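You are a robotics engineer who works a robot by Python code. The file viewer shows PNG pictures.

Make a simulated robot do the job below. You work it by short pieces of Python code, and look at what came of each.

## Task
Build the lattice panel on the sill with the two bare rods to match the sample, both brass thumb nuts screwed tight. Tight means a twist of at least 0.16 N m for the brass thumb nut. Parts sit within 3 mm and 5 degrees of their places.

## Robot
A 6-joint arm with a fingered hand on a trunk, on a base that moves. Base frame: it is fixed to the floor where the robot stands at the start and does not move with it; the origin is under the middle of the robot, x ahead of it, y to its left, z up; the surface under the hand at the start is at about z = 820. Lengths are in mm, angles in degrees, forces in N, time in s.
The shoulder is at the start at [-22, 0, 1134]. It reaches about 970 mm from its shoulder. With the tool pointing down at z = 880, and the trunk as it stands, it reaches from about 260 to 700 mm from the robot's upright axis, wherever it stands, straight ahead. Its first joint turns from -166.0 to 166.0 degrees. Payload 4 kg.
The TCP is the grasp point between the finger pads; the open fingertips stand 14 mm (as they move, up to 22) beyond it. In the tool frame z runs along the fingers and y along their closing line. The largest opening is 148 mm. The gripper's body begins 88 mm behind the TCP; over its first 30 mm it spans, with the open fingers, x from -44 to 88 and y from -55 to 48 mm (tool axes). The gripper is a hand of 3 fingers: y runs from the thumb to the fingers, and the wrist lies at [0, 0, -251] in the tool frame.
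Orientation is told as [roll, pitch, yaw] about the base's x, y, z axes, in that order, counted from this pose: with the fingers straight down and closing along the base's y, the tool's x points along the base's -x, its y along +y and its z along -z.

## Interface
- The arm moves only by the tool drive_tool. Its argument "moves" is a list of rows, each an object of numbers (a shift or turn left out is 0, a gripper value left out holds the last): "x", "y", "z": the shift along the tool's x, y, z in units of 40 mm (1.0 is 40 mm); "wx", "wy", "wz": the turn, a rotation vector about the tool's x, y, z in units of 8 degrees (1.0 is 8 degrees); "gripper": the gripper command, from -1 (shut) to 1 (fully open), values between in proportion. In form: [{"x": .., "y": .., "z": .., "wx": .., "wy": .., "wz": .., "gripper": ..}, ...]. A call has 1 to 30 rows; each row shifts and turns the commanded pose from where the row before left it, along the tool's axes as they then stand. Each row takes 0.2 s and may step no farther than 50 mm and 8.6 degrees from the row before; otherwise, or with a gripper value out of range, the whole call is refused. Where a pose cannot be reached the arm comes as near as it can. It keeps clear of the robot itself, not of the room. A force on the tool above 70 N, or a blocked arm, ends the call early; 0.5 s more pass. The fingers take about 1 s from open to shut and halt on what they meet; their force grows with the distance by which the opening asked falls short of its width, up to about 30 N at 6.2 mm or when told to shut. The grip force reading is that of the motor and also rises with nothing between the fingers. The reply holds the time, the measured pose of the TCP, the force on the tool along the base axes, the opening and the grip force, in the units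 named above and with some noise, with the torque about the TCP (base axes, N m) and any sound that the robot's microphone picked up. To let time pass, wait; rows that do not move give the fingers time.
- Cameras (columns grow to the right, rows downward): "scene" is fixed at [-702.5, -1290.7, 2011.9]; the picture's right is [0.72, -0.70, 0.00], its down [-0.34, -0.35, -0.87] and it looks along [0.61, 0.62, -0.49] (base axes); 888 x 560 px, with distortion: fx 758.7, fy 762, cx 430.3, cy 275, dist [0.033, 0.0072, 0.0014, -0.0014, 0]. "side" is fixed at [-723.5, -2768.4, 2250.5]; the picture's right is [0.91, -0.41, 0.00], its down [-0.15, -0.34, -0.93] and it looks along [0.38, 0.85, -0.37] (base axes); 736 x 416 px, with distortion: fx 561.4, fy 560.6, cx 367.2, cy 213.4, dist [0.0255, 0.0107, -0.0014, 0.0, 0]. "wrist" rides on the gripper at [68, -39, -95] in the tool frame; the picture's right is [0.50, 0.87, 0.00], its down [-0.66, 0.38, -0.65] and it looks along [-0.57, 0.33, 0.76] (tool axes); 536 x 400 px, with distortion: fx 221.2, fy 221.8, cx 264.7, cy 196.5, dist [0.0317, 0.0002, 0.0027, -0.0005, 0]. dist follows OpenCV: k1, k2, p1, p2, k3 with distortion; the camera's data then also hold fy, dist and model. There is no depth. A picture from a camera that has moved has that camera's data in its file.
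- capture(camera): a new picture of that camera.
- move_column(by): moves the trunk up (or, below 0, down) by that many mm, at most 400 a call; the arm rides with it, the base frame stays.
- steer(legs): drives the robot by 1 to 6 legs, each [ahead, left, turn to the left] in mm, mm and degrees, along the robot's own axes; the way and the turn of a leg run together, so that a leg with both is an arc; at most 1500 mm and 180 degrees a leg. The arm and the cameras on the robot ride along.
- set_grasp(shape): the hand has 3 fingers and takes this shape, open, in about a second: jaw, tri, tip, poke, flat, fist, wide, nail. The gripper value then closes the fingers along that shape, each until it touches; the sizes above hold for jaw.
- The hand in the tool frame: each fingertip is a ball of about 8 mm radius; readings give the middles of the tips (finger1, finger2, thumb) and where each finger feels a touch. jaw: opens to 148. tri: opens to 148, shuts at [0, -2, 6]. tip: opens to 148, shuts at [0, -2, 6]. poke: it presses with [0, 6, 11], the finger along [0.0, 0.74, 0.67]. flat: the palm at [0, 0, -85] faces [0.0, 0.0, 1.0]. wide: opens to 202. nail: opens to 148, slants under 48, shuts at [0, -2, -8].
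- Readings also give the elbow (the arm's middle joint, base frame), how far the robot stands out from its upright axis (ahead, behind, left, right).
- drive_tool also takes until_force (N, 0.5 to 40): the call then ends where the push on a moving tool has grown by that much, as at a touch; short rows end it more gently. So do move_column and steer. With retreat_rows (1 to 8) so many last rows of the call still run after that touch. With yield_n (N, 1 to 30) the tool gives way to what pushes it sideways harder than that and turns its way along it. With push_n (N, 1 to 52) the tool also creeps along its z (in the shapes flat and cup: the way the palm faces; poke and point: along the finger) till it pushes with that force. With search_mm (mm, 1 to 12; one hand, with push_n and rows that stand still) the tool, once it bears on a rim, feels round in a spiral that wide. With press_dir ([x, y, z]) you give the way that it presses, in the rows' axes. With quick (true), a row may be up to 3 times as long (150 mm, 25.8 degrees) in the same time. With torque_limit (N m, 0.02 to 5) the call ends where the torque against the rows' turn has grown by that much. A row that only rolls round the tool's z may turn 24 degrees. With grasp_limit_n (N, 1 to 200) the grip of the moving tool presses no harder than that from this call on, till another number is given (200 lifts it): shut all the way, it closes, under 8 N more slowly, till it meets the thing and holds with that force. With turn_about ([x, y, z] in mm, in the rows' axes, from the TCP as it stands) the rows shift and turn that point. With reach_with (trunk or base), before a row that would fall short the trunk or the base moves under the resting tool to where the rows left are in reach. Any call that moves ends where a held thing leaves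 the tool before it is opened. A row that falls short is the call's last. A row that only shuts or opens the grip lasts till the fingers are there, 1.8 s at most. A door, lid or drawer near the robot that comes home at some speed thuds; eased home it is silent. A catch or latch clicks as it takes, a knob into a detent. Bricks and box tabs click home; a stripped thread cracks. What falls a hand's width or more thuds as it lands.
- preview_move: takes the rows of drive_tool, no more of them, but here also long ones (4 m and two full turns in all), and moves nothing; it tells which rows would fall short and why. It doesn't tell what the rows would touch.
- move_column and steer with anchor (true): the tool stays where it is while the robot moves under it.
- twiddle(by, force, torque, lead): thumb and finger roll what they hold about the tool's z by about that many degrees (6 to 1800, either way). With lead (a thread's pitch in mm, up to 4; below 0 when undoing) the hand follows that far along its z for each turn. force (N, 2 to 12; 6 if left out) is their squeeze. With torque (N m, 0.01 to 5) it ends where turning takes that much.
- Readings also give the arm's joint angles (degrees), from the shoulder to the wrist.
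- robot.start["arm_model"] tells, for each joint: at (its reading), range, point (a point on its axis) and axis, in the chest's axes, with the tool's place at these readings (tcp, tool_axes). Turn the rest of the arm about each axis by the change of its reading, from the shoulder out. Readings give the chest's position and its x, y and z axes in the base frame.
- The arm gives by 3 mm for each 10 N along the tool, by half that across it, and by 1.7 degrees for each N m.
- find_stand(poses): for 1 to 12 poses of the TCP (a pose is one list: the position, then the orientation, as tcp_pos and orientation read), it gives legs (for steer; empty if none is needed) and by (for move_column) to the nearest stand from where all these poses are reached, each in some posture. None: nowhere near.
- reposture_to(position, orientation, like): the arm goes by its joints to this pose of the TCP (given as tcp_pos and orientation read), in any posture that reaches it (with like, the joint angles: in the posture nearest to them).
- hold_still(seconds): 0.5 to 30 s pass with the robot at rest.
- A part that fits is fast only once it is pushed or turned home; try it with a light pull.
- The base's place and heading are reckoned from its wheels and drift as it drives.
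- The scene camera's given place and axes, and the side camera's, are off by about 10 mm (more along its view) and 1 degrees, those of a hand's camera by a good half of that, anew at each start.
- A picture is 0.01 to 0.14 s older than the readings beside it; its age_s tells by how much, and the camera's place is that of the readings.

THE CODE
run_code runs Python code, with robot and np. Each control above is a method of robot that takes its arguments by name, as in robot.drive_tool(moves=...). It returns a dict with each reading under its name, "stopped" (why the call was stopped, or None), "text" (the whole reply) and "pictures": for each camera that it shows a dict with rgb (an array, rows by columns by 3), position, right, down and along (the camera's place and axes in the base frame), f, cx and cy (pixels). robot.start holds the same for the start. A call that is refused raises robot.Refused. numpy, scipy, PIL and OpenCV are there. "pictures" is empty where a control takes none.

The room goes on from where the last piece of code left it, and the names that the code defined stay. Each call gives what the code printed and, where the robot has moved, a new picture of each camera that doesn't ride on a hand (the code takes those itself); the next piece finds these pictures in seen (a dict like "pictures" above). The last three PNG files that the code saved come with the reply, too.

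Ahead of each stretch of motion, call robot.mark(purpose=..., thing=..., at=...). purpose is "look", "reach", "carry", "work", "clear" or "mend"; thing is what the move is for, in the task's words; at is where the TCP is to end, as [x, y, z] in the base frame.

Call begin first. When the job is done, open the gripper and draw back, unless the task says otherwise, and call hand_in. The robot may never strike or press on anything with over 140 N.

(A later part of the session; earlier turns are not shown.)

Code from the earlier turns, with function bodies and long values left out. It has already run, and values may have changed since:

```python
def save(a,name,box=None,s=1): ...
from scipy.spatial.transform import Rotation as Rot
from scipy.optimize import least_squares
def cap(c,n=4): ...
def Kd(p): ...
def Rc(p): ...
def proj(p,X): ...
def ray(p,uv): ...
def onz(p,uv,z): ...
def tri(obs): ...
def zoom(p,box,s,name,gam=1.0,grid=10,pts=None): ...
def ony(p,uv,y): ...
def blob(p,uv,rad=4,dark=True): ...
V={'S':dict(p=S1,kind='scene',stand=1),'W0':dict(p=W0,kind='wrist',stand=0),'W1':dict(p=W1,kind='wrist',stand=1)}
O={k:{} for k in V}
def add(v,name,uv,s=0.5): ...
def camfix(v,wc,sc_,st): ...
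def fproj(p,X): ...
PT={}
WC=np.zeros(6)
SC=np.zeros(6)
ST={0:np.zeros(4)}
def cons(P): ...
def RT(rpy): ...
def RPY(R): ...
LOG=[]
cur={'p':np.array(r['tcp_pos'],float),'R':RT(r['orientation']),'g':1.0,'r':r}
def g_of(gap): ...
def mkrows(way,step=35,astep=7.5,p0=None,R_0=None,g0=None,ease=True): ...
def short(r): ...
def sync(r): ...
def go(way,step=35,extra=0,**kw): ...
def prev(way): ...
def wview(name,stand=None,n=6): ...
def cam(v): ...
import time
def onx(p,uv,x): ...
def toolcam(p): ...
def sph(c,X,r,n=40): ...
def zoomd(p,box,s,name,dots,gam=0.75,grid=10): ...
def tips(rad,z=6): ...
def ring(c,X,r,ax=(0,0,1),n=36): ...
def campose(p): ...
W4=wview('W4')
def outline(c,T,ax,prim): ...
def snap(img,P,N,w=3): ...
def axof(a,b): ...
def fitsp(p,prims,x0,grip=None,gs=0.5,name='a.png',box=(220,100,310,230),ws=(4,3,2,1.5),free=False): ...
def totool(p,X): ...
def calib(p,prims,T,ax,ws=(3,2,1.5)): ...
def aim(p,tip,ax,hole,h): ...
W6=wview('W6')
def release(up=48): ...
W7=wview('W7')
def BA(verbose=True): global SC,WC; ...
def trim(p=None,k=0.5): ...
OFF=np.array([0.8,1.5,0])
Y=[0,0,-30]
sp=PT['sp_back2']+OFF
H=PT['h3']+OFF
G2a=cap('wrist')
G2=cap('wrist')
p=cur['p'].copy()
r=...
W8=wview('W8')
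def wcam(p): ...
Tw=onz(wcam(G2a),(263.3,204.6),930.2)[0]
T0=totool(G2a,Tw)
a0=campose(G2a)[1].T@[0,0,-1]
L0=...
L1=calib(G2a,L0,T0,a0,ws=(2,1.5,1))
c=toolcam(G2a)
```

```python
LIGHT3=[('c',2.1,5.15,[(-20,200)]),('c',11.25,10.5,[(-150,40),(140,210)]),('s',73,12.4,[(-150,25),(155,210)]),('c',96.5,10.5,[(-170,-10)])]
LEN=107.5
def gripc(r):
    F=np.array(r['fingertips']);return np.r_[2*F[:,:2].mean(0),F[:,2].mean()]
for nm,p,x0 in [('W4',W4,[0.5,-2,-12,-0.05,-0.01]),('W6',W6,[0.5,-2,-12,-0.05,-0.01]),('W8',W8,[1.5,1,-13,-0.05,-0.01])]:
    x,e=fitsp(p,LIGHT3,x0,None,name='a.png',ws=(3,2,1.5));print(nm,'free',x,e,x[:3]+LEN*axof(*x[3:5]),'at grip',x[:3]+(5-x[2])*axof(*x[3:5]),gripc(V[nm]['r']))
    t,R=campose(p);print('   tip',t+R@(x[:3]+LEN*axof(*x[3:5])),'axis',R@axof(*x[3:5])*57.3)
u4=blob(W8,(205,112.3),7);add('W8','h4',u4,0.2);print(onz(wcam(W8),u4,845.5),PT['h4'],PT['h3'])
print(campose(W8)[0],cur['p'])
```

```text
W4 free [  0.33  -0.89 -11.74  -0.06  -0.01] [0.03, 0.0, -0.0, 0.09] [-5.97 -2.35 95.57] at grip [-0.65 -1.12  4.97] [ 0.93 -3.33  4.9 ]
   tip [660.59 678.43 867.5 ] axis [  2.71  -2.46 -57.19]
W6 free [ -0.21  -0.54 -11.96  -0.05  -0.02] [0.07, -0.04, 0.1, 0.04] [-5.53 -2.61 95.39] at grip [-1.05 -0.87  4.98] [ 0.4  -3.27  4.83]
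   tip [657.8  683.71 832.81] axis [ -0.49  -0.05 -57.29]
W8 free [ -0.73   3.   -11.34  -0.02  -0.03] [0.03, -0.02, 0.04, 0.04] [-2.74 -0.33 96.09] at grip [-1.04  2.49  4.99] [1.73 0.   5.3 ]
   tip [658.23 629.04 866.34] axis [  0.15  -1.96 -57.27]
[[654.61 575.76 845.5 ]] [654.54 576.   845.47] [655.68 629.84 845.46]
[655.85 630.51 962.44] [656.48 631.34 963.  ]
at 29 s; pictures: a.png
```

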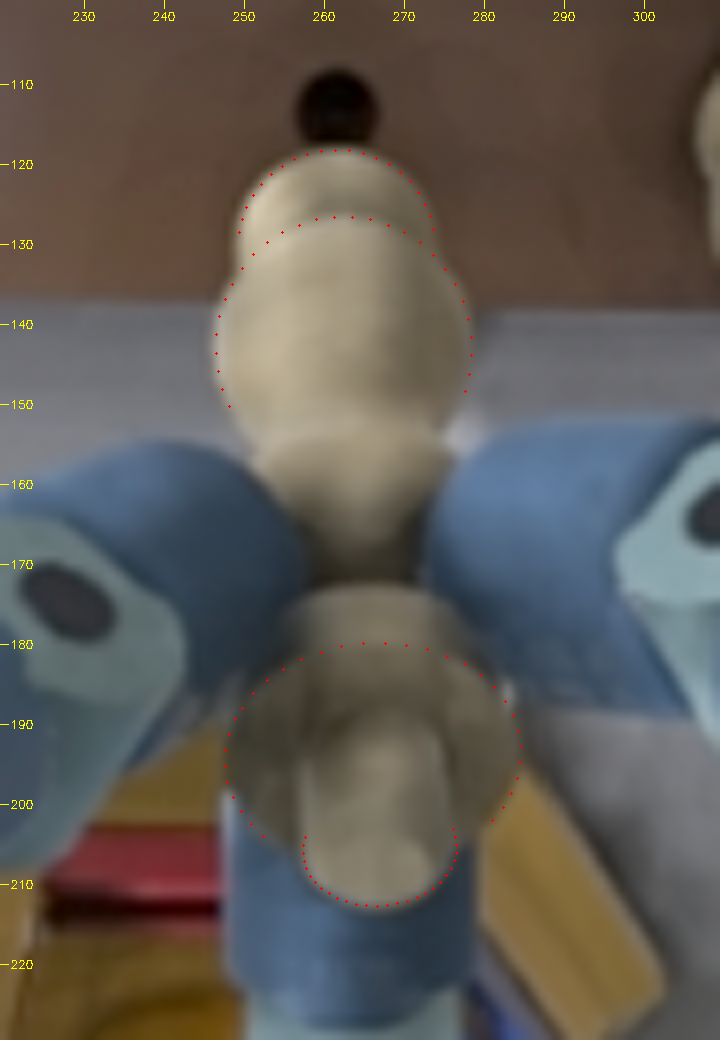

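```python
def seat(p,x,hole,lean=(0,0),h=6,depth=18,F=4):
    ax=axof(*x[3:5]);tip=x[:3]+LEN*ax
    t,R=campose(p);want=np.array([np.tan(np.radians(lean[0])),np.tan(np.radians(lean[1])),-1.]);want/=np.linalg.norm(want)
    Q=Rot.from_rotvec(np.cross(R@ax,want)).as_matrix()
    tn=np.array(hole)+[0,0,h]-Q@R@tip
    m=0.7*t+0.3*cur['p']           # where the hand really is, from reading and command
    # the hole was measured in the same picture, so only the shift matters
    Pn=cur['p']+(tn-t);Rn=Q@cur['R']
    print('to',Pn,RPY(Rn),'seated z',Pn[2]-h-12)
    r=go([(Pn,Rn,None,8),(Pn-[0,0,h+depth],None,None,3)],until_force=F)
    zs=Pn[2]-h-12
    if r['stopped']:
        cur['p']=np.array([Pn[0],Pn[1],r['tcp_pos'][2]-0.8]);cur['R']=Rn
    print('short of seat by',r['tcp_pos'][2]-zs)
    return r,r['tcp_pos'][2]-zs
x,e=fitsp(W8,LIGHT3,[1.5,1,-13,-0.05,-0.01],None,name=None,ws=(3,2,1.5))
r,d=seat(W8,x,PT['h3']+[0.07,-0.24,0])
W9=wview('W9');print(fitsp(W9,LIGHT3,x,None,name='a.png',ws=(3,2,1.5)))
```

```text
to [654.24 628.61 948.12] [  1.63   1.11 -29.98] seated z 930.116074289789
t 31.7 tcp [655.0, 628.8, 928.2] [1.7, 1.1, -29.9] F [0.1, -0.8, 1.2] T [-0.03, -0.02, 0.01] gap 13.2 12.2 stop: stopped in row 10: the force on the tool changed by as much as was asked; the commanded pose now lies on the row's line, as far along as the tool got
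    ['touch: [[8.9, 3.7, 6.7], [-7.0, 4.4, 5.2], [0.8, -8.6, 5.9]]', "joints allow a turn about the tool's z of: [210.0, -130.0]", "stopped in row 10: the force on the tool changed by as much as was asked; the commanded pose now lies on the row's line, as far along as the tool got"]
short of seat by -1.9160742897889804
(array([ -0.52,   2.81, -11.77,  -0.02,  -0.03]), [0.02, -0.08, 0.09, -0.01])
at 32 s; pictures: scene, side, a.png
```

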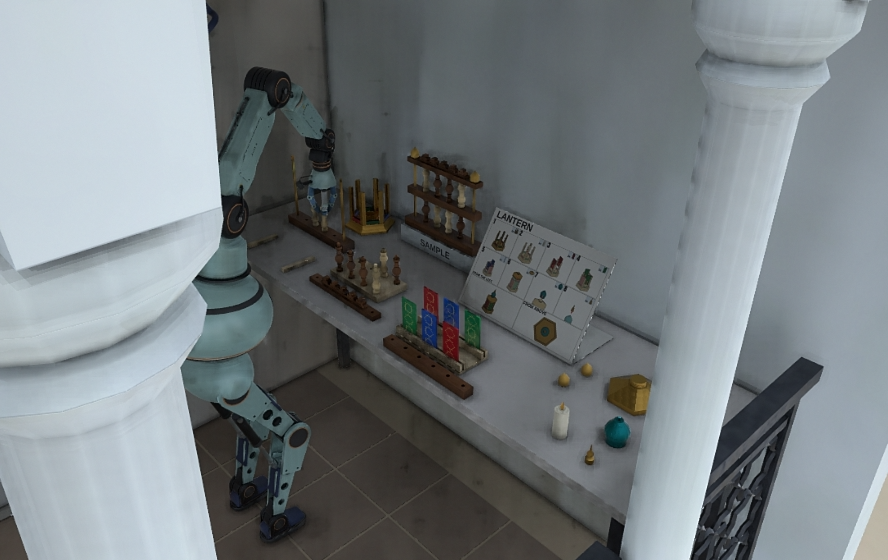

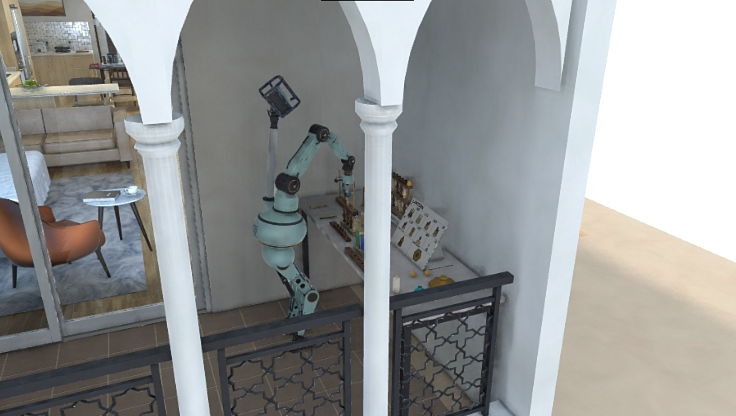

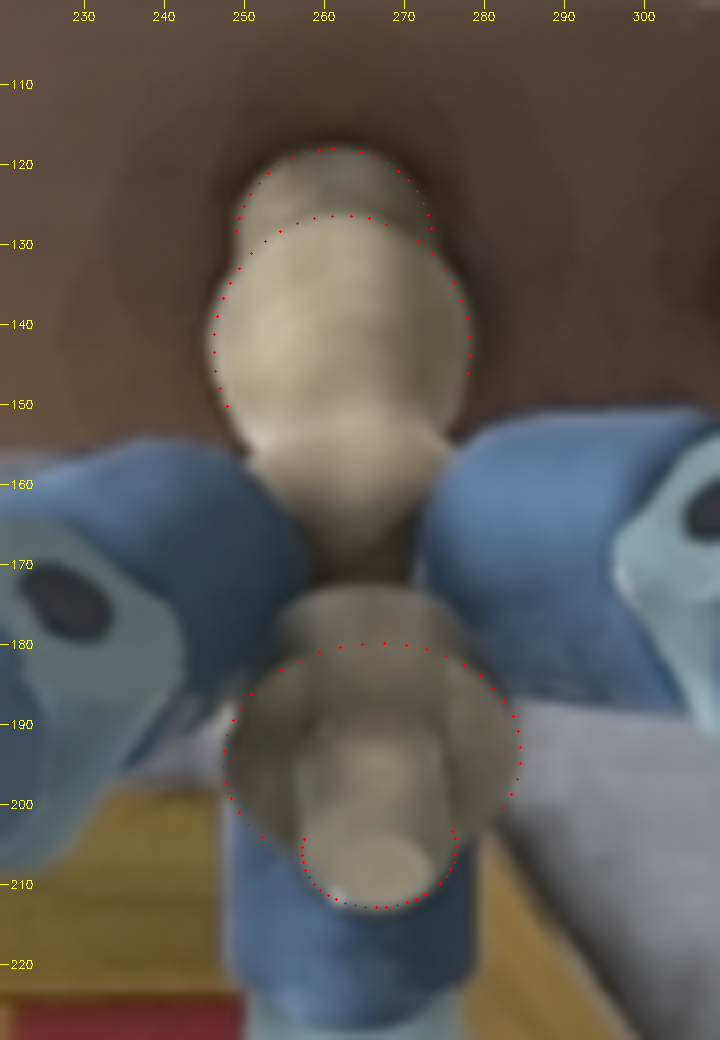

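```python
GO=g_of(40);OFF=np.array([-0.2,0.3,0])
robot.mark(purpose='clear',thing='light spindle',at=[650,628,985])
release()
sp=PT['sp_f1']+OFF
r=go([(cur['p']+[0,0,22],None,None,22),([650,628,985],Y,None)])
WA=wview('WA')
robot.mark(purpose='reach',thing='dark spindle',at=[sp[0],sp[1],910])
r=go([([590,612,992],Y,None),([545,520,992],None,None),([533,420,978],None,None),([sp[0],sp[1],958],None,None,25),([sp[0],sp[1],910],None,None,18)],step=42)
G3a=cap('wrist');zoom(G3a,(190,100,340,240),6,'a.png',0.7)
zoom(WA,(130,80,400,230),4,'b.png',0.8)
```

```text
t 32.9 tcp [655.1, 629.0, 927.9] [1.8, 1.1, -29.9] F [1.1, -0.4, 0.2] T [0.0, -0.02, 0.04] gap 42.0 0.1 stop: None
    ['mean force: [-0.11, -0.14, 0.53]', "joints allow a turn about the tool's z of: [210.0, -130.0]"]
t 34.0 tcp [648.9, 629.1, 987.9] [-0.1, -0.1, -29.9] F [-0.6, -0.6, 0.2] T [0.0, 0.01, 0.02] gap 41.4 0.0 stop: None
    ["joints allow a turn about the tool's z of: [200.0, -130.0]"]
t 36.9 tcp [529.8, 389.9, 911.2] [-0.2, 0.0, -29.9] F [0.3, -0.9, -0.5] T [-0.03, 0.01, 0.0] gap 41.4 0.0 stop: None
    ["joints allow a turn about the tool's z of: [240.0, -100.0]"]
at 37 s; pictures: scene, side, a.png, b.png
```

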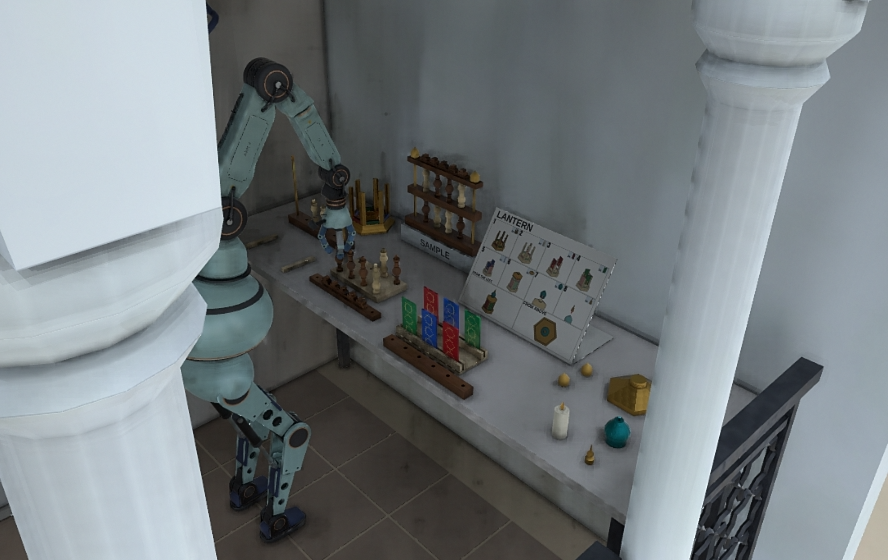

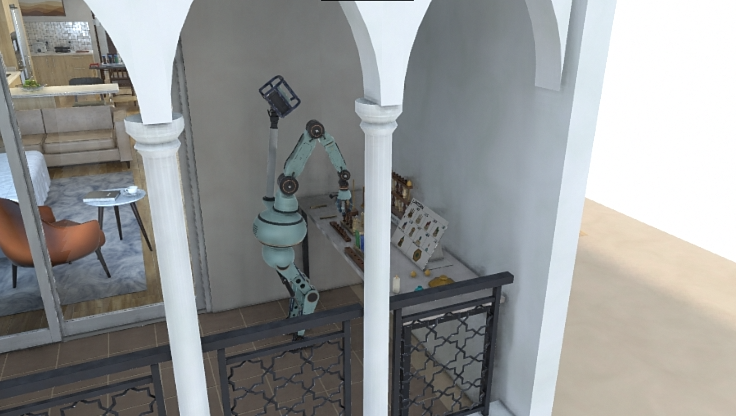

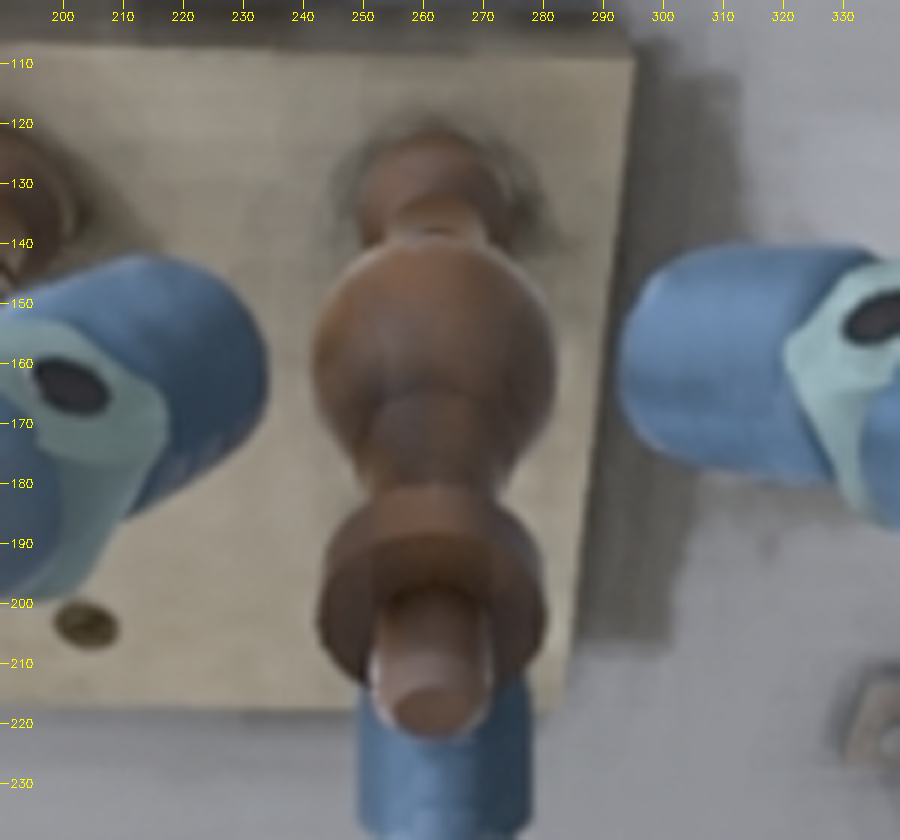

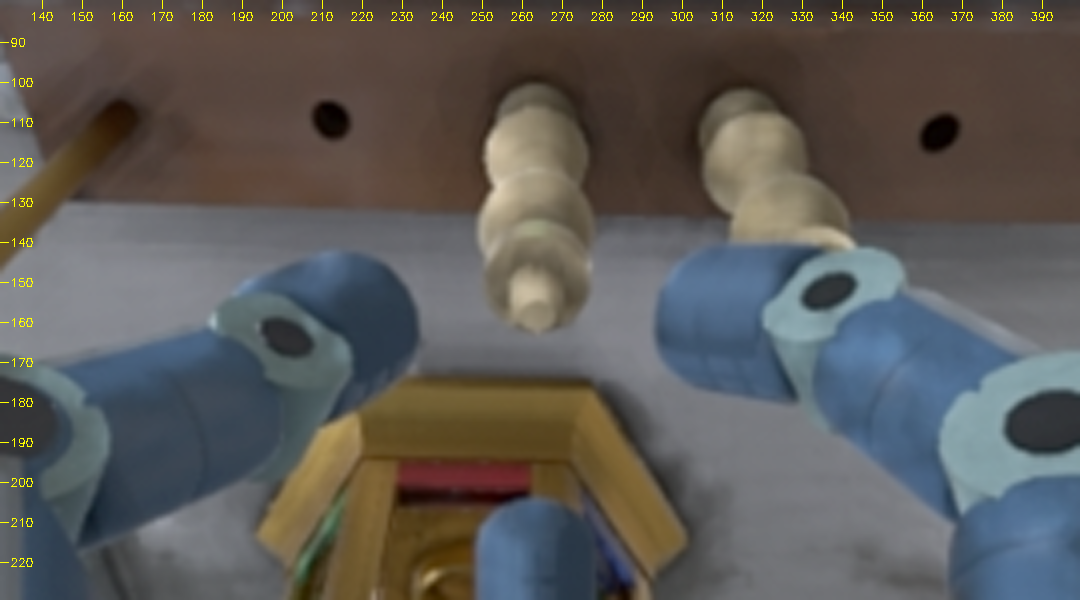

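```python
G3a=cap('wrist');trim(G3a,0.7)
Tw=onz(wcam(G3a),(261.4,218.3),930.2)[0];print(Tw,PT['sp_f1'])
T0=totool(G3a,Tw);a0=campose(G3a)[1].T@[0,0,-1];print(T0,a0)
D0_=[('c',2.1,5.15,[(-20,200)]),('c',11.25,10.5,[(-150,40),(140,210)]),('s',54,13.5,[(-65,15),(165,245)]),('c',96.5,10.5,[(-180,0)])]
D1=calib(G3a,D0_,T0,a0,ws=(2,1.5,1));print([q[:3] for q in D1])
zoomd(G3a,(230,110,300,230),8,'a.png',np.vstack([outline(toolcam(G3a),T0,a0,pr)[0] for pr in D1]))
def grip(lim=12):
    r=robot.drive_tool(moves=[dict(gripper=-1)],grasp_limit_n=lim);LOG.append(r);cur['g']=-1;cur['r']=r;short(r);print(r['fingertips']);return r
r=grip()
assert r['finger_force']>4
def Rl(lx,ly,yaw=-30): return Rot.from_rotvec(np.radians([ly,-lx,0])).as_matrix()@RT([0,0,yaw])
p=cur['p'].copy();H=PT['h1']
robot.mark(purpose='carry',thing='dark spindle',at=[H[0],H[1]-5,920])
r=go([(p+[0,0,18],None,None,9),(p+[2,10,75],None,None,32),([540,480,1000],None,None),([550,600,990],None,None),([570,700,975],Rl(0,4),None),([610,H[1]-10,962],None,None,30),([H[0]-1,H[1]-8,955],None,None,16)],step=42,extra=1)
print(r['fingertips'])
time.sleep(0.3)
WB=wview('WB')
zoom(WB,(0,0,536,400),2.3,'b.png',0.8,grid=50,pts=fproj(cam('WB'),np.array(list(PT.values()))))
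```

```text
[532.65 388.73 930.2 ] [531.34 389.58 930.17]
[ -1.96   0.25 -18.64] [0. 0. 1.]
[('c', 2.01, 5.25), ('c', 11.04, 10.49), ('s', 53.03, 13.96), ('c', 100.59, 9.19)]
t 38.6 tcp [529.5, 389.3, 911.8] [-0.1, -0.1, -29.9] F [0.0, 0.1, 0.2] T [0.01, -0.02, 0.0] gap 11.7 8.6 stop: None
    ['mean force: [0.03, 0.09, 0.42]', 'touch: [[6.0, 3.9, 7.1], [-5.6, 4.3, 6.0], [1.2, -8.9, 7.1]]', "joints allow a turn about the tool's z of: [240.0, -100.0]"]
[[11.1, 5.3, 6.2], [-11.1, 7.0, 5.5], [0.2, -13.4, 6.0]]
t 42.6 tcp [657.5, 728.9, 955.6] [3.5, 1.8, -29.9] F [-0.1, -0.3, -0.8] T [-0.02, -0.01, -0.03] gap 12.7 10.0 stop: None
    ['touch: [[6.0, 1.5, 5.9], [-7.0, 3.3, 6.4], [-1.6, -9.0, 5.8]]', "joints allow a turn about the tool's z of: [200.0, -140.0]"]
[[11.1, 5.3, 6.2], [-10.6, 6.0, 5.0], [-0.4, -13.8, 5.0]]
Traceback (most recent call last):
  File "code30", line 19, in <module>
    zoom(WB,(0,0,536,400),2.3,'b.png',0.8,grid=50,pts=fproj(cam('WB'),np.array(list(PT.values()))))
    ~~~~^^^^^^^^^^^^^^^^^^^^^^^^^^^^^^^^^^^^^^^^^^^^^^^^^^^^^^^^^^^^^^^^^^^^^^^^^^^^^^^^^^^^^^^^^^^
  File "code2", line 44, in zoom
    cv2.drawMarker(c,(int(round((u-x0+.5)*s)),int(round((v-y0+.5)*s))),(0,255,0),cv2.MARKER_CROSS,9,1)
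    ~~~~~~~~~~~~~~^^^^^^^^^^^^^^^^^^^^^^^^^^^^^^^^^^^^^^^^^^^^^^^^^^^^^^^^^^^^^^^^^^^^^^^^^^^^^^^^^^^^
cv2.error: OpenCV(4.12.0) :-1: error: (-5:Bad argument) in function 'drawMarker'
> Overload resolution failed:
>  - Can't parse 'position'. Sequence item with index 0 has a wrong type
>  - Can't parse 'position'. Sequence item with index 0 has a wrong type
at 43 s; pictures: scene, side, a.png
```

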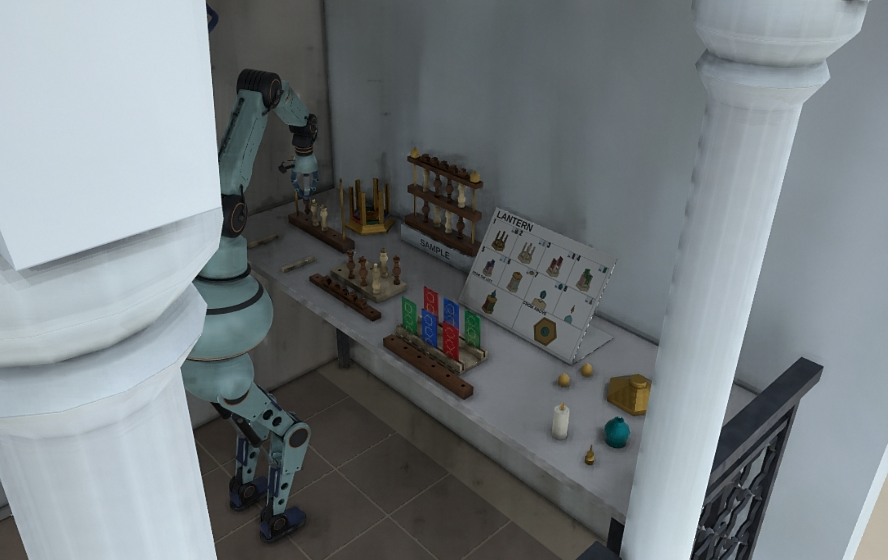

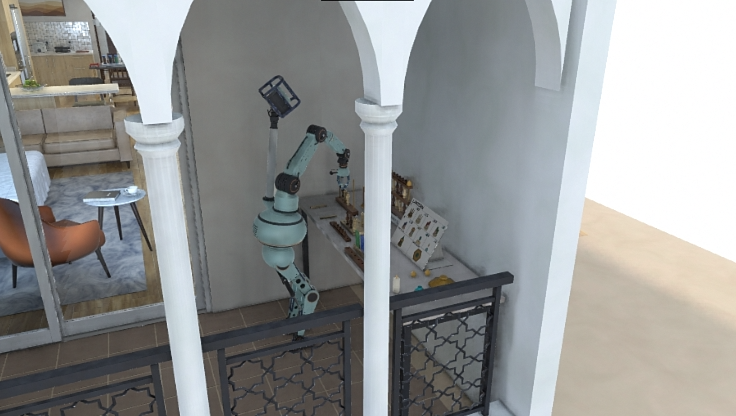

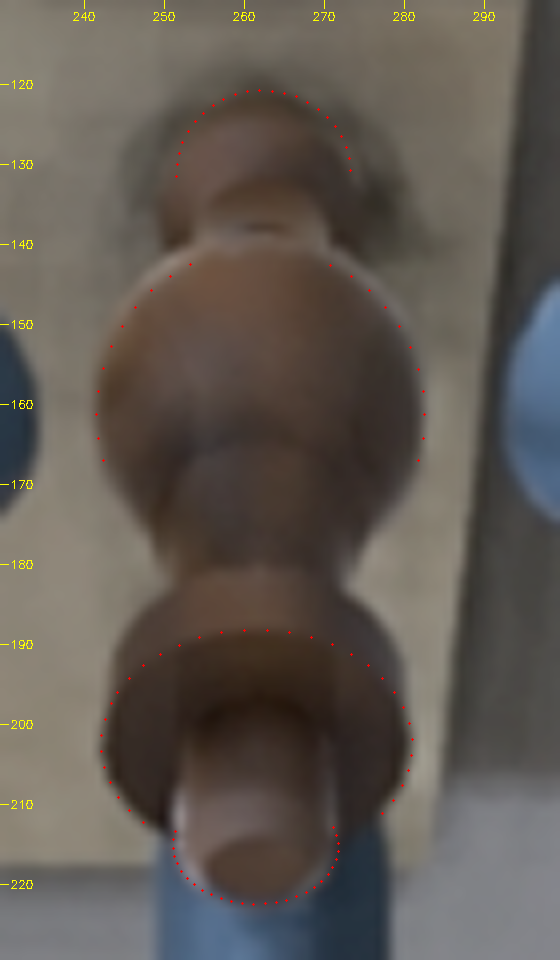

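```python
WB=wview('WB')
def vis(c,names=None):
    P=np.array([PT[n] for n in (names or PT)]);P=P[((P-c['position'])@c['along'])>40];uv=fproj(c,P);return uv[(np.abs(uv)<700).all(1)]
zoom(WB,(0,0,536,400),2.3,'b.png',0.7,grid=50,pts=vis(cam('WB')))
DARK=[('c',2.1,5.2,[(-20,200)]),('c',11.2,10.5,[(-150,40),(140,210)]),('s',53.7,13.9,[(-65,-10),(190,245)]),('c',96.5,10.5,[(-180,0)])]
x,e=fitsp(WB,DARK,[-1.5,0.5,-18,0,0],None,name='a.png',ws=(4,3,2,1.5),box=(220,100,310,235));print(x,e,x[:3]+LEN*axof(*x[3:5]),'at grip',x[:3]+(5-x[2])*axof(*x[3:5]),gripc(cur['r']))
t,R=campose(WB);print('   tip',t+R@(x[:3]+LEN*axof(*x[3:5])),'axis',R@axof(*x[3:5])*57.3)
```

```text
[ -1.61   1.02 -18.36  -0.03  -0.01] [-0.03, 0.05, 0.1, -0.08] [-4.73  0.29 89.09] at grip [-2.29  0.86  4.99] [ 0.07 -1.67  5.4 ]
   tip [661.53 734.1  865.8 ] axis [  1.44   2.92 -57.21]
at 43 s; pictures: b.png, a.png
```

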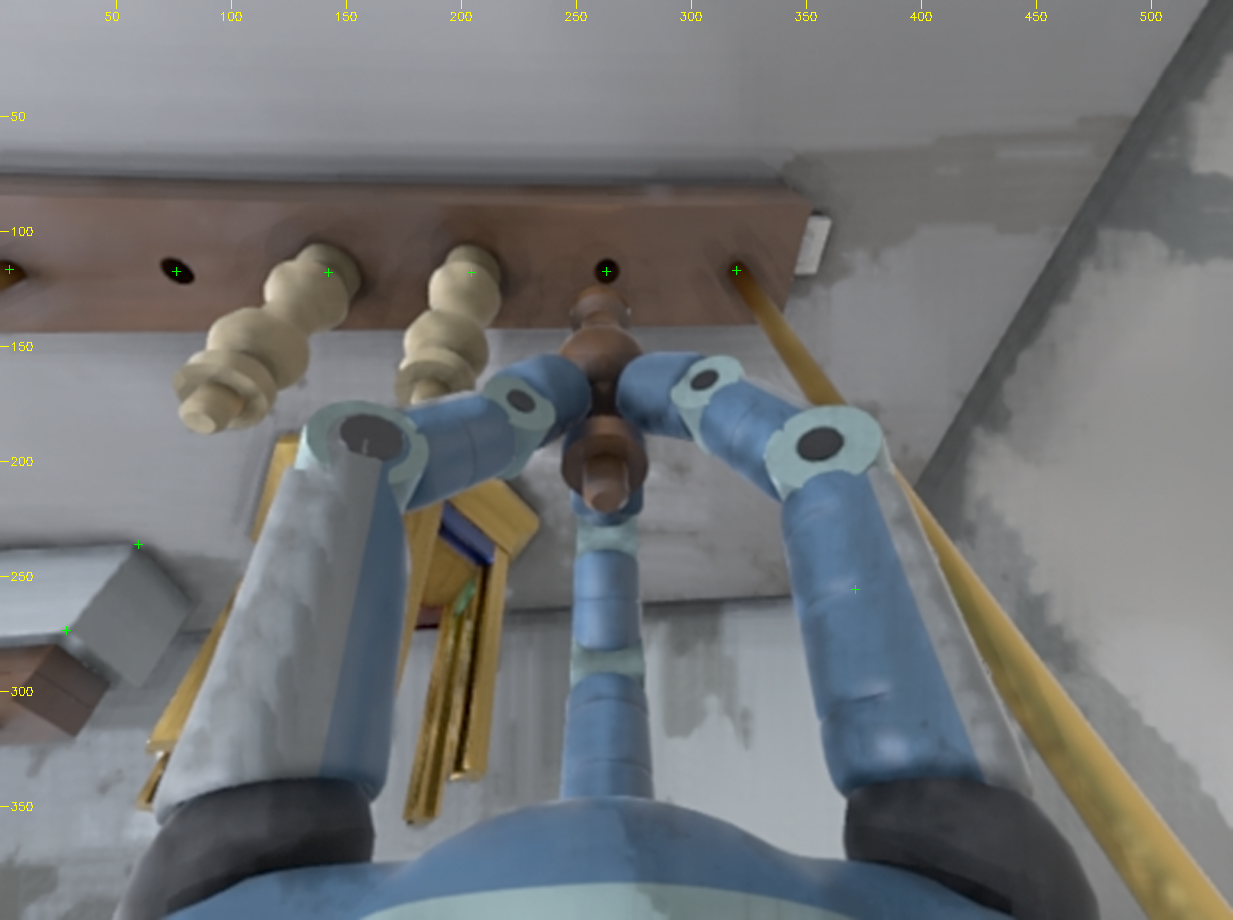

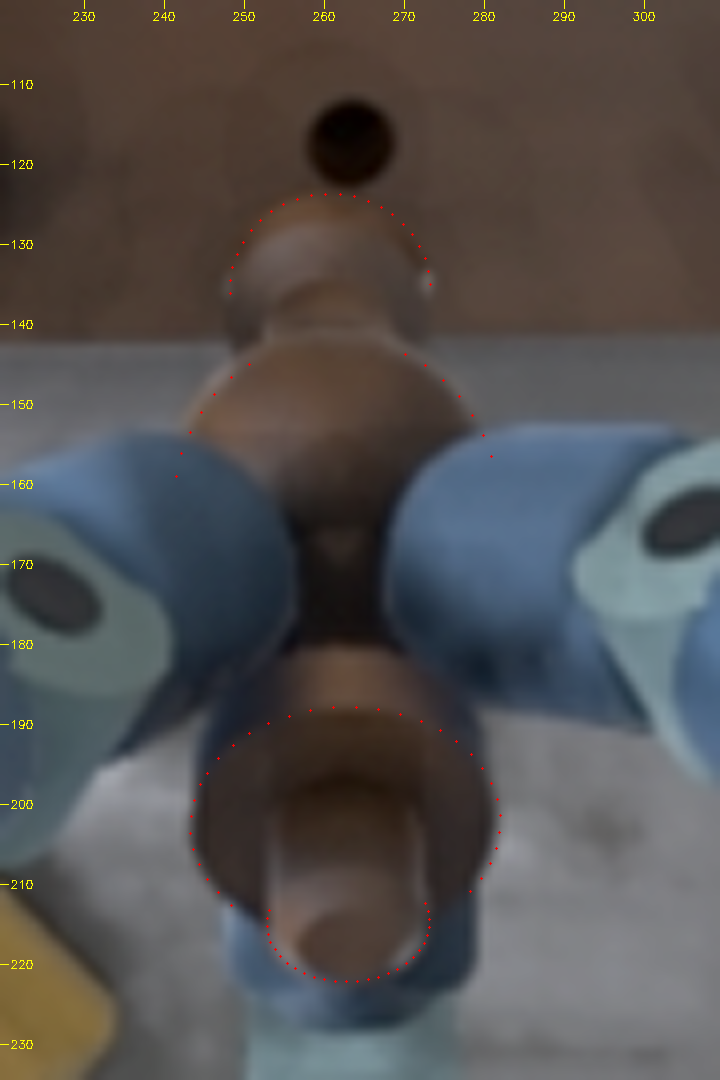

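```python
u=blob(WB,(263.4,117.2),7);add('WB','h1',u,0.2);add('WB','h4',blob(WB,(76.5,117.3),8.5),0.25)
hole=onz(wcam(WB),u,845.5)[0];print(hole,PT['h1'])
r,d=seat(WB,x,hole,lean=(0,2))
WC_=wview('WC_');x2,e=fitsp(WC_,DARK,x,None,name='a.png',ws=(3,2,1.5),box=(220,100,310,235));t,R=campose(WC_);print('   tip',t+R@(x2[:3]+LEN*axof(*x2[3:5])),'axis',R@axof(*x2[3:5])*57.3)
```

```text
[657.98 738.01 845.5 ] [658.02 737.49 845.48]
to [655.71 734.82 940.84] [  1.95   2.79 -29.95] seated z 922.8402760057744
t 45.3 tcp [655.0, 735.3, 921.5] [2.0, 2.9, -30.0] F [0.2, 0.1, 0.7] T [-0.03, -0.04, 0.03] gap 13.0 12.1 stop: stopped in row 10: the force on the tool changed by as much as was asked; the commanded pose now lies on the row's line, as far along as the tool got
    ['touch: [[6.1, 1.4, 5.6], [-7.3, 2.4, 6.2], [0.1, -9.6, 5.6]]', "joints allow a turn about the tool's z of: [200.0, -140.0]", "stopped in row 10: the force on the tool changed by as much as was asked; the commanded pose now lies on the row's line, as far along as the tool got"]
short of seat by -1.340276005774399
   tip [655.4  738.13 834.19] axis [ -0.18   2.19 -57.26]
at 45 s; pictures: scene, side, a.png
```

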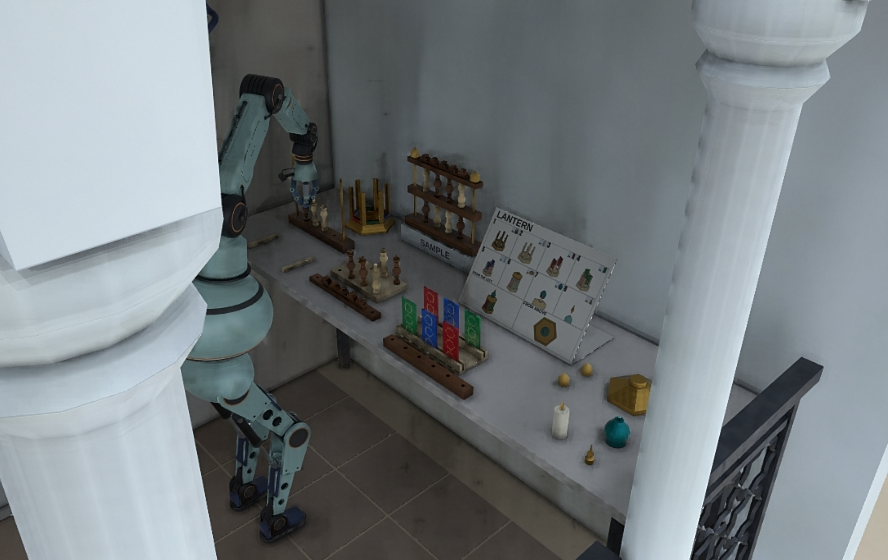

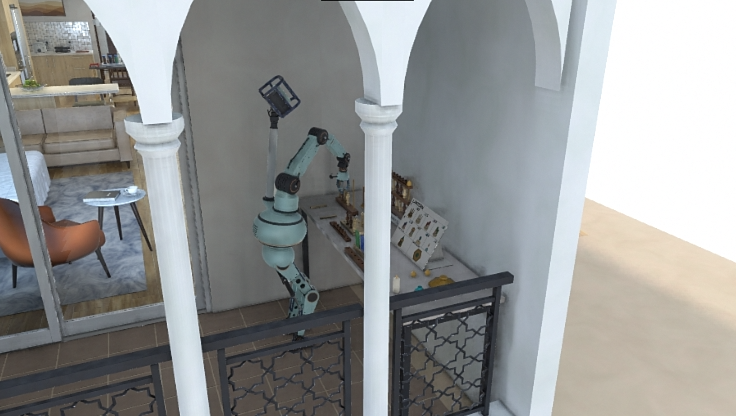

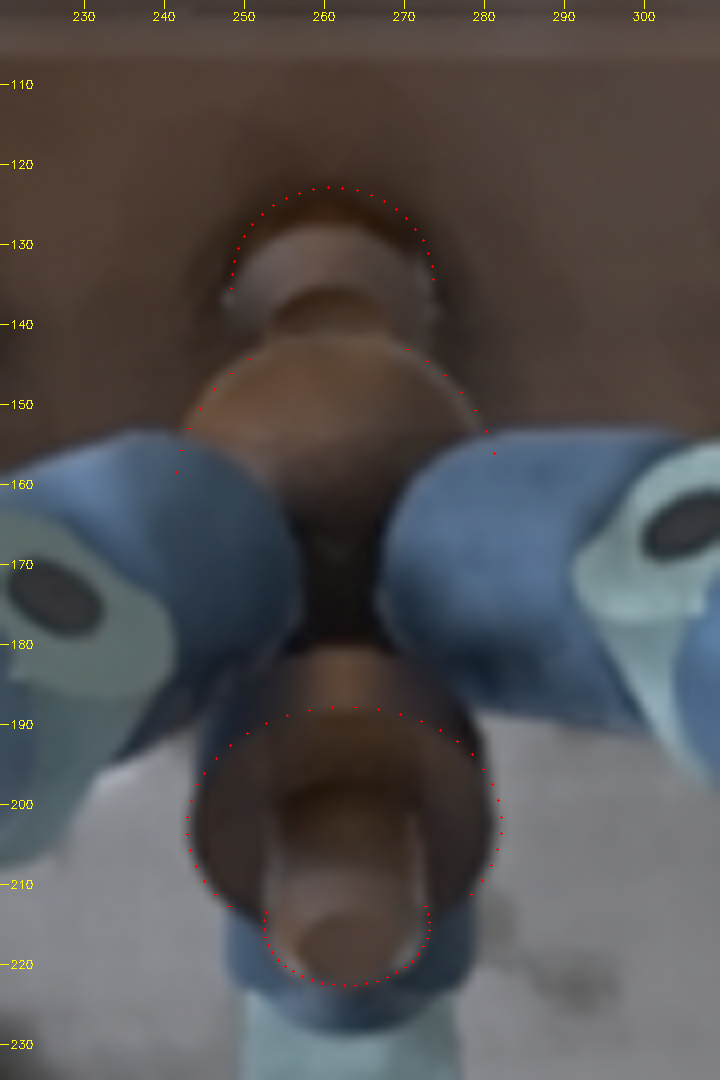

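```python
robot.mark(purpose='clear',thing='dark spindle',at=[648,730,980])
release()
sp=PT['sp_f2']+[0.8,0,0]
r=go([(cur['p']+[0,-1,28],None,None,28),([648,730,980],None,None)])
WD=wview('WD');zoom(WD,(40,80,400,230),3.5,'b.png',0.7);trim(WD,0.5)
robot.mark(purpose='reach',thing='dark spindle',at=[sp[0],sp[1],911])
r=go([([590,715,988],None,None),([548,600,990],Y,None),([535,480,990],None,None),([531,360,978],None,None),([sp[0],sp[1],958],None,None,25),([sp[0],sp[1],911],None,None,18)],step=44)
G4a=cap('wrist');trim(G4a,0.5)
xg,e=fitsp(G4a,DARK,[-1.5,0.5,-18,0,0],None,name=None);print('in rack',xg,e)
assert np.hypot(xg[0]+1.5,xg[1]-0.5)<3
r=grip()
assert r['finger_force']>4
p=cur['p'].copy();H=PT['h4']
robot.mark(purpose='carry',thing='dark spindle',at=[H[0],H[1]+5,921])
r=go([(p+[0,0,18],None,None,9),(p+[2,10,75],None,None,32),([538,430,1000],None,None),([545,530,990],None,None),([568,580,975],Rl(0,-3),None),([610,H[1]+10,962],None,None,30),([H[0]-3,H[1]+8,955],None,None,16)],step=42,extra=1)
time.sleep(0.3)
WE=wview('WE')
def look(p,prims,x0,box=(220,100,310,235)):
    x,e=fitsp(p,prims,x0,None,name='a.png',ws=(4,3,2,1.5),box=box);print(x,e,'at grip',x[:3]+(5-x[2])*axof(*x[3:5]),gripc(cur['r']))
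    t,R=campose(p);print('   tip',t+R@(x[:3]+LEN*axof(*x[3:5])),'axis',R@axof(*x[3:5])*57.3);return x
x=look(WE,DARK,[-1.5,0.8,-18,-0.02,0])
```

```text
t 46.5 tcp [655.1, 735.3, 921.3] [2.0, 2.9, -30.0] F [-1.2, -0.2, 0.2] T [0.04, -0.01, -0.01] gap 40.6 0.0 stop: None
    ['mean force: [-0.04, 0.18, 0.65]', "joints allow a turn about the tool's z of: [200.0, -140.0]"]
t 47.6 tcp [648.4, 729.1, 982.0] [2.0, 2.7, -30.0] F [0.3, 0.6, -0.5] T [-0.01, 0.03, 0.01] gap 40.6 0.1 stop: None
    ["joints allow a turn about the tool's z of: [200.0, -140.0]"]
t 51.2 tcp [530.1, 329.5, 911.0] [-0.1, 0.0, -30.1] F [0.6, 0.5, 0.5] T [-0.01, 0.0, 0.03] gap 40.7 0.0 stop: None
    ["joints allow a turn about the tool's z of: [250.0, -90.0]"]
in rack [  0.16  -0.46 -18.98  -0.    -0.  ] [0.05, 0.02, -0.05, -0.15]
t 52.7 tcp [530.3, 329.3, 911.2] [-0.1, -0.1, -30.1] F [0.4, 0.1, -0.8] T [0.02, -0.01, -0.02] gap 10.6 8.5 stop: None
    ['mean force: [0.08, -0.18, 0.0]', 'touch: [[9.1, 4.1, 7.2], [-4.4, 2.8, 6.8], [1.3, -7.8, 6.3]]', "joints allow a turn about the tool's z of: [250.0, -90.0]"]
[[13.4, 7.8, 6.3], [-9.6, 7.0, 5.6], [0.6, -13.8, 6.2]]
t 56.6 tcp [651.0, 583.5, 955.6] [-2.5, -1.4, -30.1] F [0.2, 0.7, 0.8] T [0.06, 0.0, 0.01] gap 10.6 8.4 stop: None
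    ['touch: [[8.0, 2.8, 7.8], [-3.6, 2.1, 6.2], [1.4, -8.6, 6.5]]', "joints allow a turn about the tool's z of: [200.0, -130.0]"]
[  0.6    0.35 -18.63  -0.01   0.01] [0.0, 0.02, 0.08, -0.2] at grip [0.28 0.62 5.  ] [ 2.6  -1.33  6.13]
   tip [652.73 579.61 866.64] axis [  0.91  -2.76 -57.23]
at 57 s; pictures: scene, side, b.png, a.png
```

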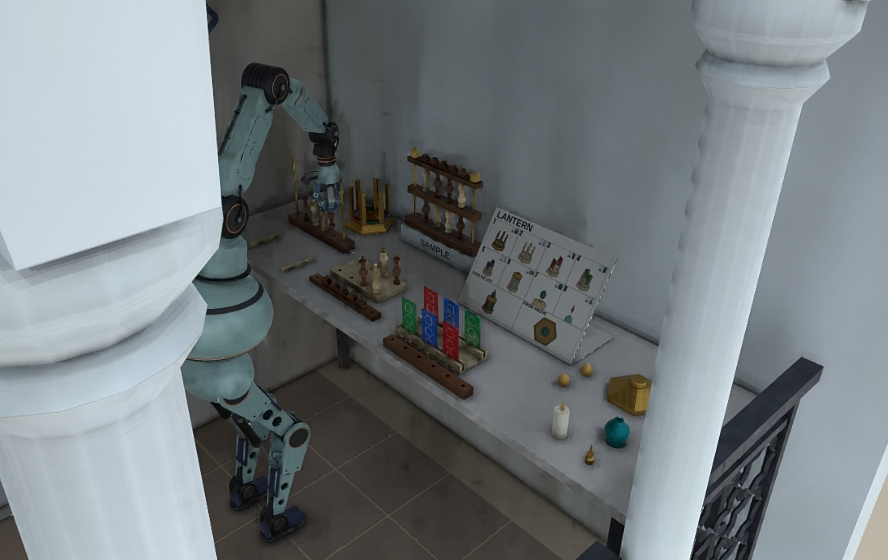

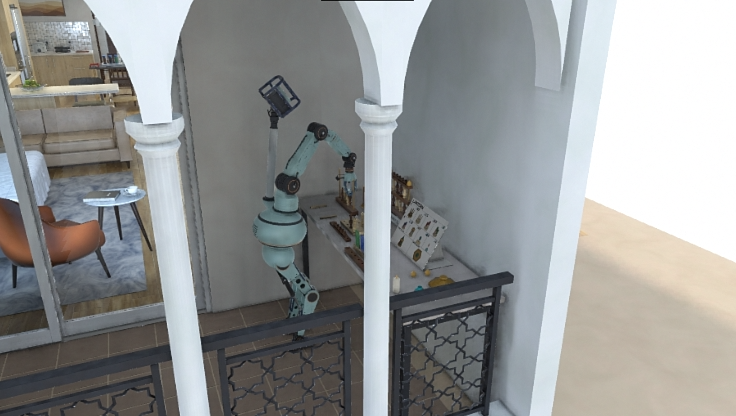

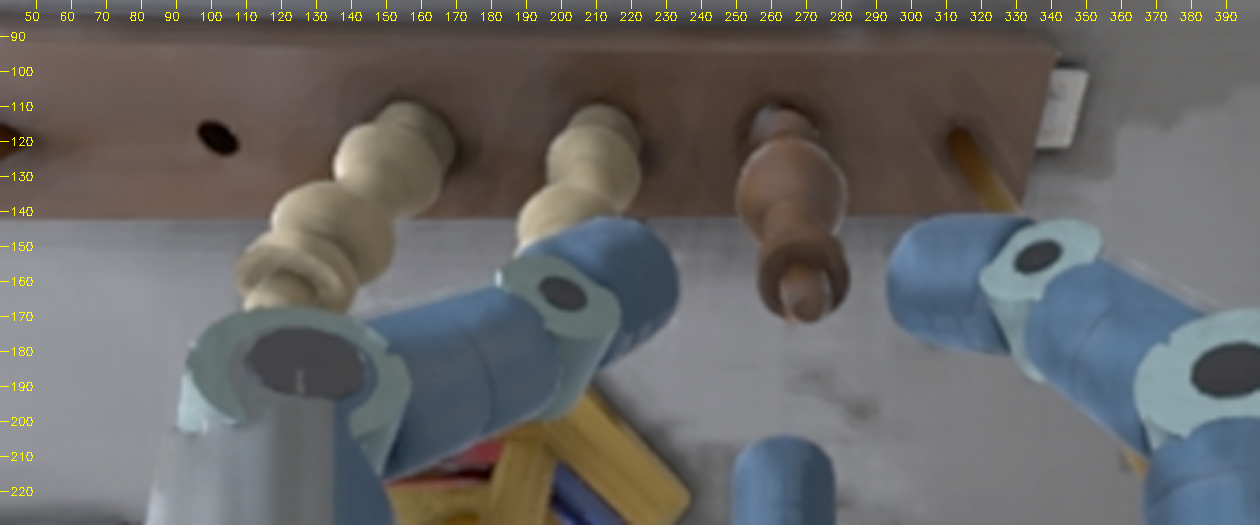

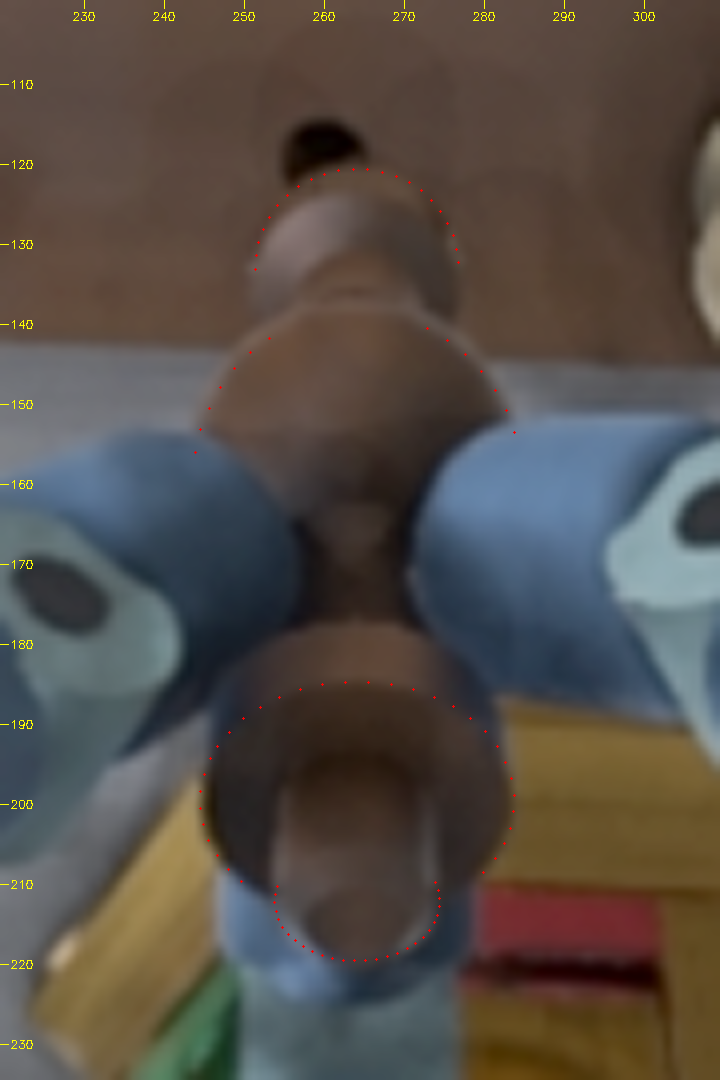

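```python
WE=wview('WE')
def fithole(p,X0,rad=5.1,rng=[(-200,-20)],name=None):
    c=wcam(p);img=p['rgb'].astype(float);X=np.array(X0,float);pr=('c',0,rad,rng)
    for w in (3,2,1.5):
        P,N=outline(c,X,[0,0,-1.],pr);Q,ok=snap(img,P,N,w)
        y=least_squares(lambda y:((outline(c,np.r_[y,X[2]],[0,0,-1.],pr)[0]-Q)*N).sum(1)*ok/0.5,X[:2],loss='soft_l1').x;X[:2]=y
    if name:
        u,v=fproj(c,X)[0].astype(int);zoomd(p,(u-20,v-15,u+20,v+15),14,name,outline(c,X,[0,0,-1.],pr)[0],gam=0.6)
    return X
print(fithole(WB,PT['h1'],5.1),fithole(WB,PT['h1'],5.1,[(0,352)]),onz(wcam(WB),O['WB']['h1'][0],845.5))
hole=fithole(WE,PT['h4'],5.1,name='b.png');print(hole,PT['h4'],onz(wcam(WE),(260.1,119.8),845.5))
assert np.linalg.norm(hole-PT['h4'])<2.5
r,d=seat(WE,x,hole,lean=(0,-2.3))
WF=wview('WF');x2=look(WF,DARK,x)
```

```text
[658.13 738.06 845.48] [658.13 738.02 845.48] [[657.98 738.01 845.5 ]]
[654.36 574.81 845.47] [654.54 576.   845.47] [[654.24 574.84 845.5 ]]
to [654.58 578.48 939.87] [ -2.65  -0.48 -30.  ] seated z 921.8655832041663
t 59.4 tcp [654.2, 579.0, 922.2] [-2.9, -0.4, -30.2] F [0.1, 0.5, 1.0] T [0.02, 0.0, -0.01] gap 10.1 10.0 stop: stopped in row 11: the force on the tool changed by as much as was asked; the commanded pose now lies on the row's line, as far along as the tool got
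    ['touch: [[8.7, 3.9, 7.3], [-4.0, 1.7, 7.3], [1.0, -7.7, 6.0]]', "joints allow a turn about the tool's z of: [210.0, -130.0]", "stopped in row 11: the force on the tool changed by as much as was asked; the commanded pose now lies on the row's line, as far along as the tool got"]
short of seat by 0.3344167958337039
[  1.62   0.31 -19.17  -0.05   0.02] [-0.01, -0.1, 0.56, 0.04] at grip [0.47 0.77 4.97] [ 1.87 -0.4   6.  ]
   tip [657.44 574.6  834.51] axis [  2.16  -3.04 -57.18]
at 59 s; pictures: scene, side, b.png, a.png
```

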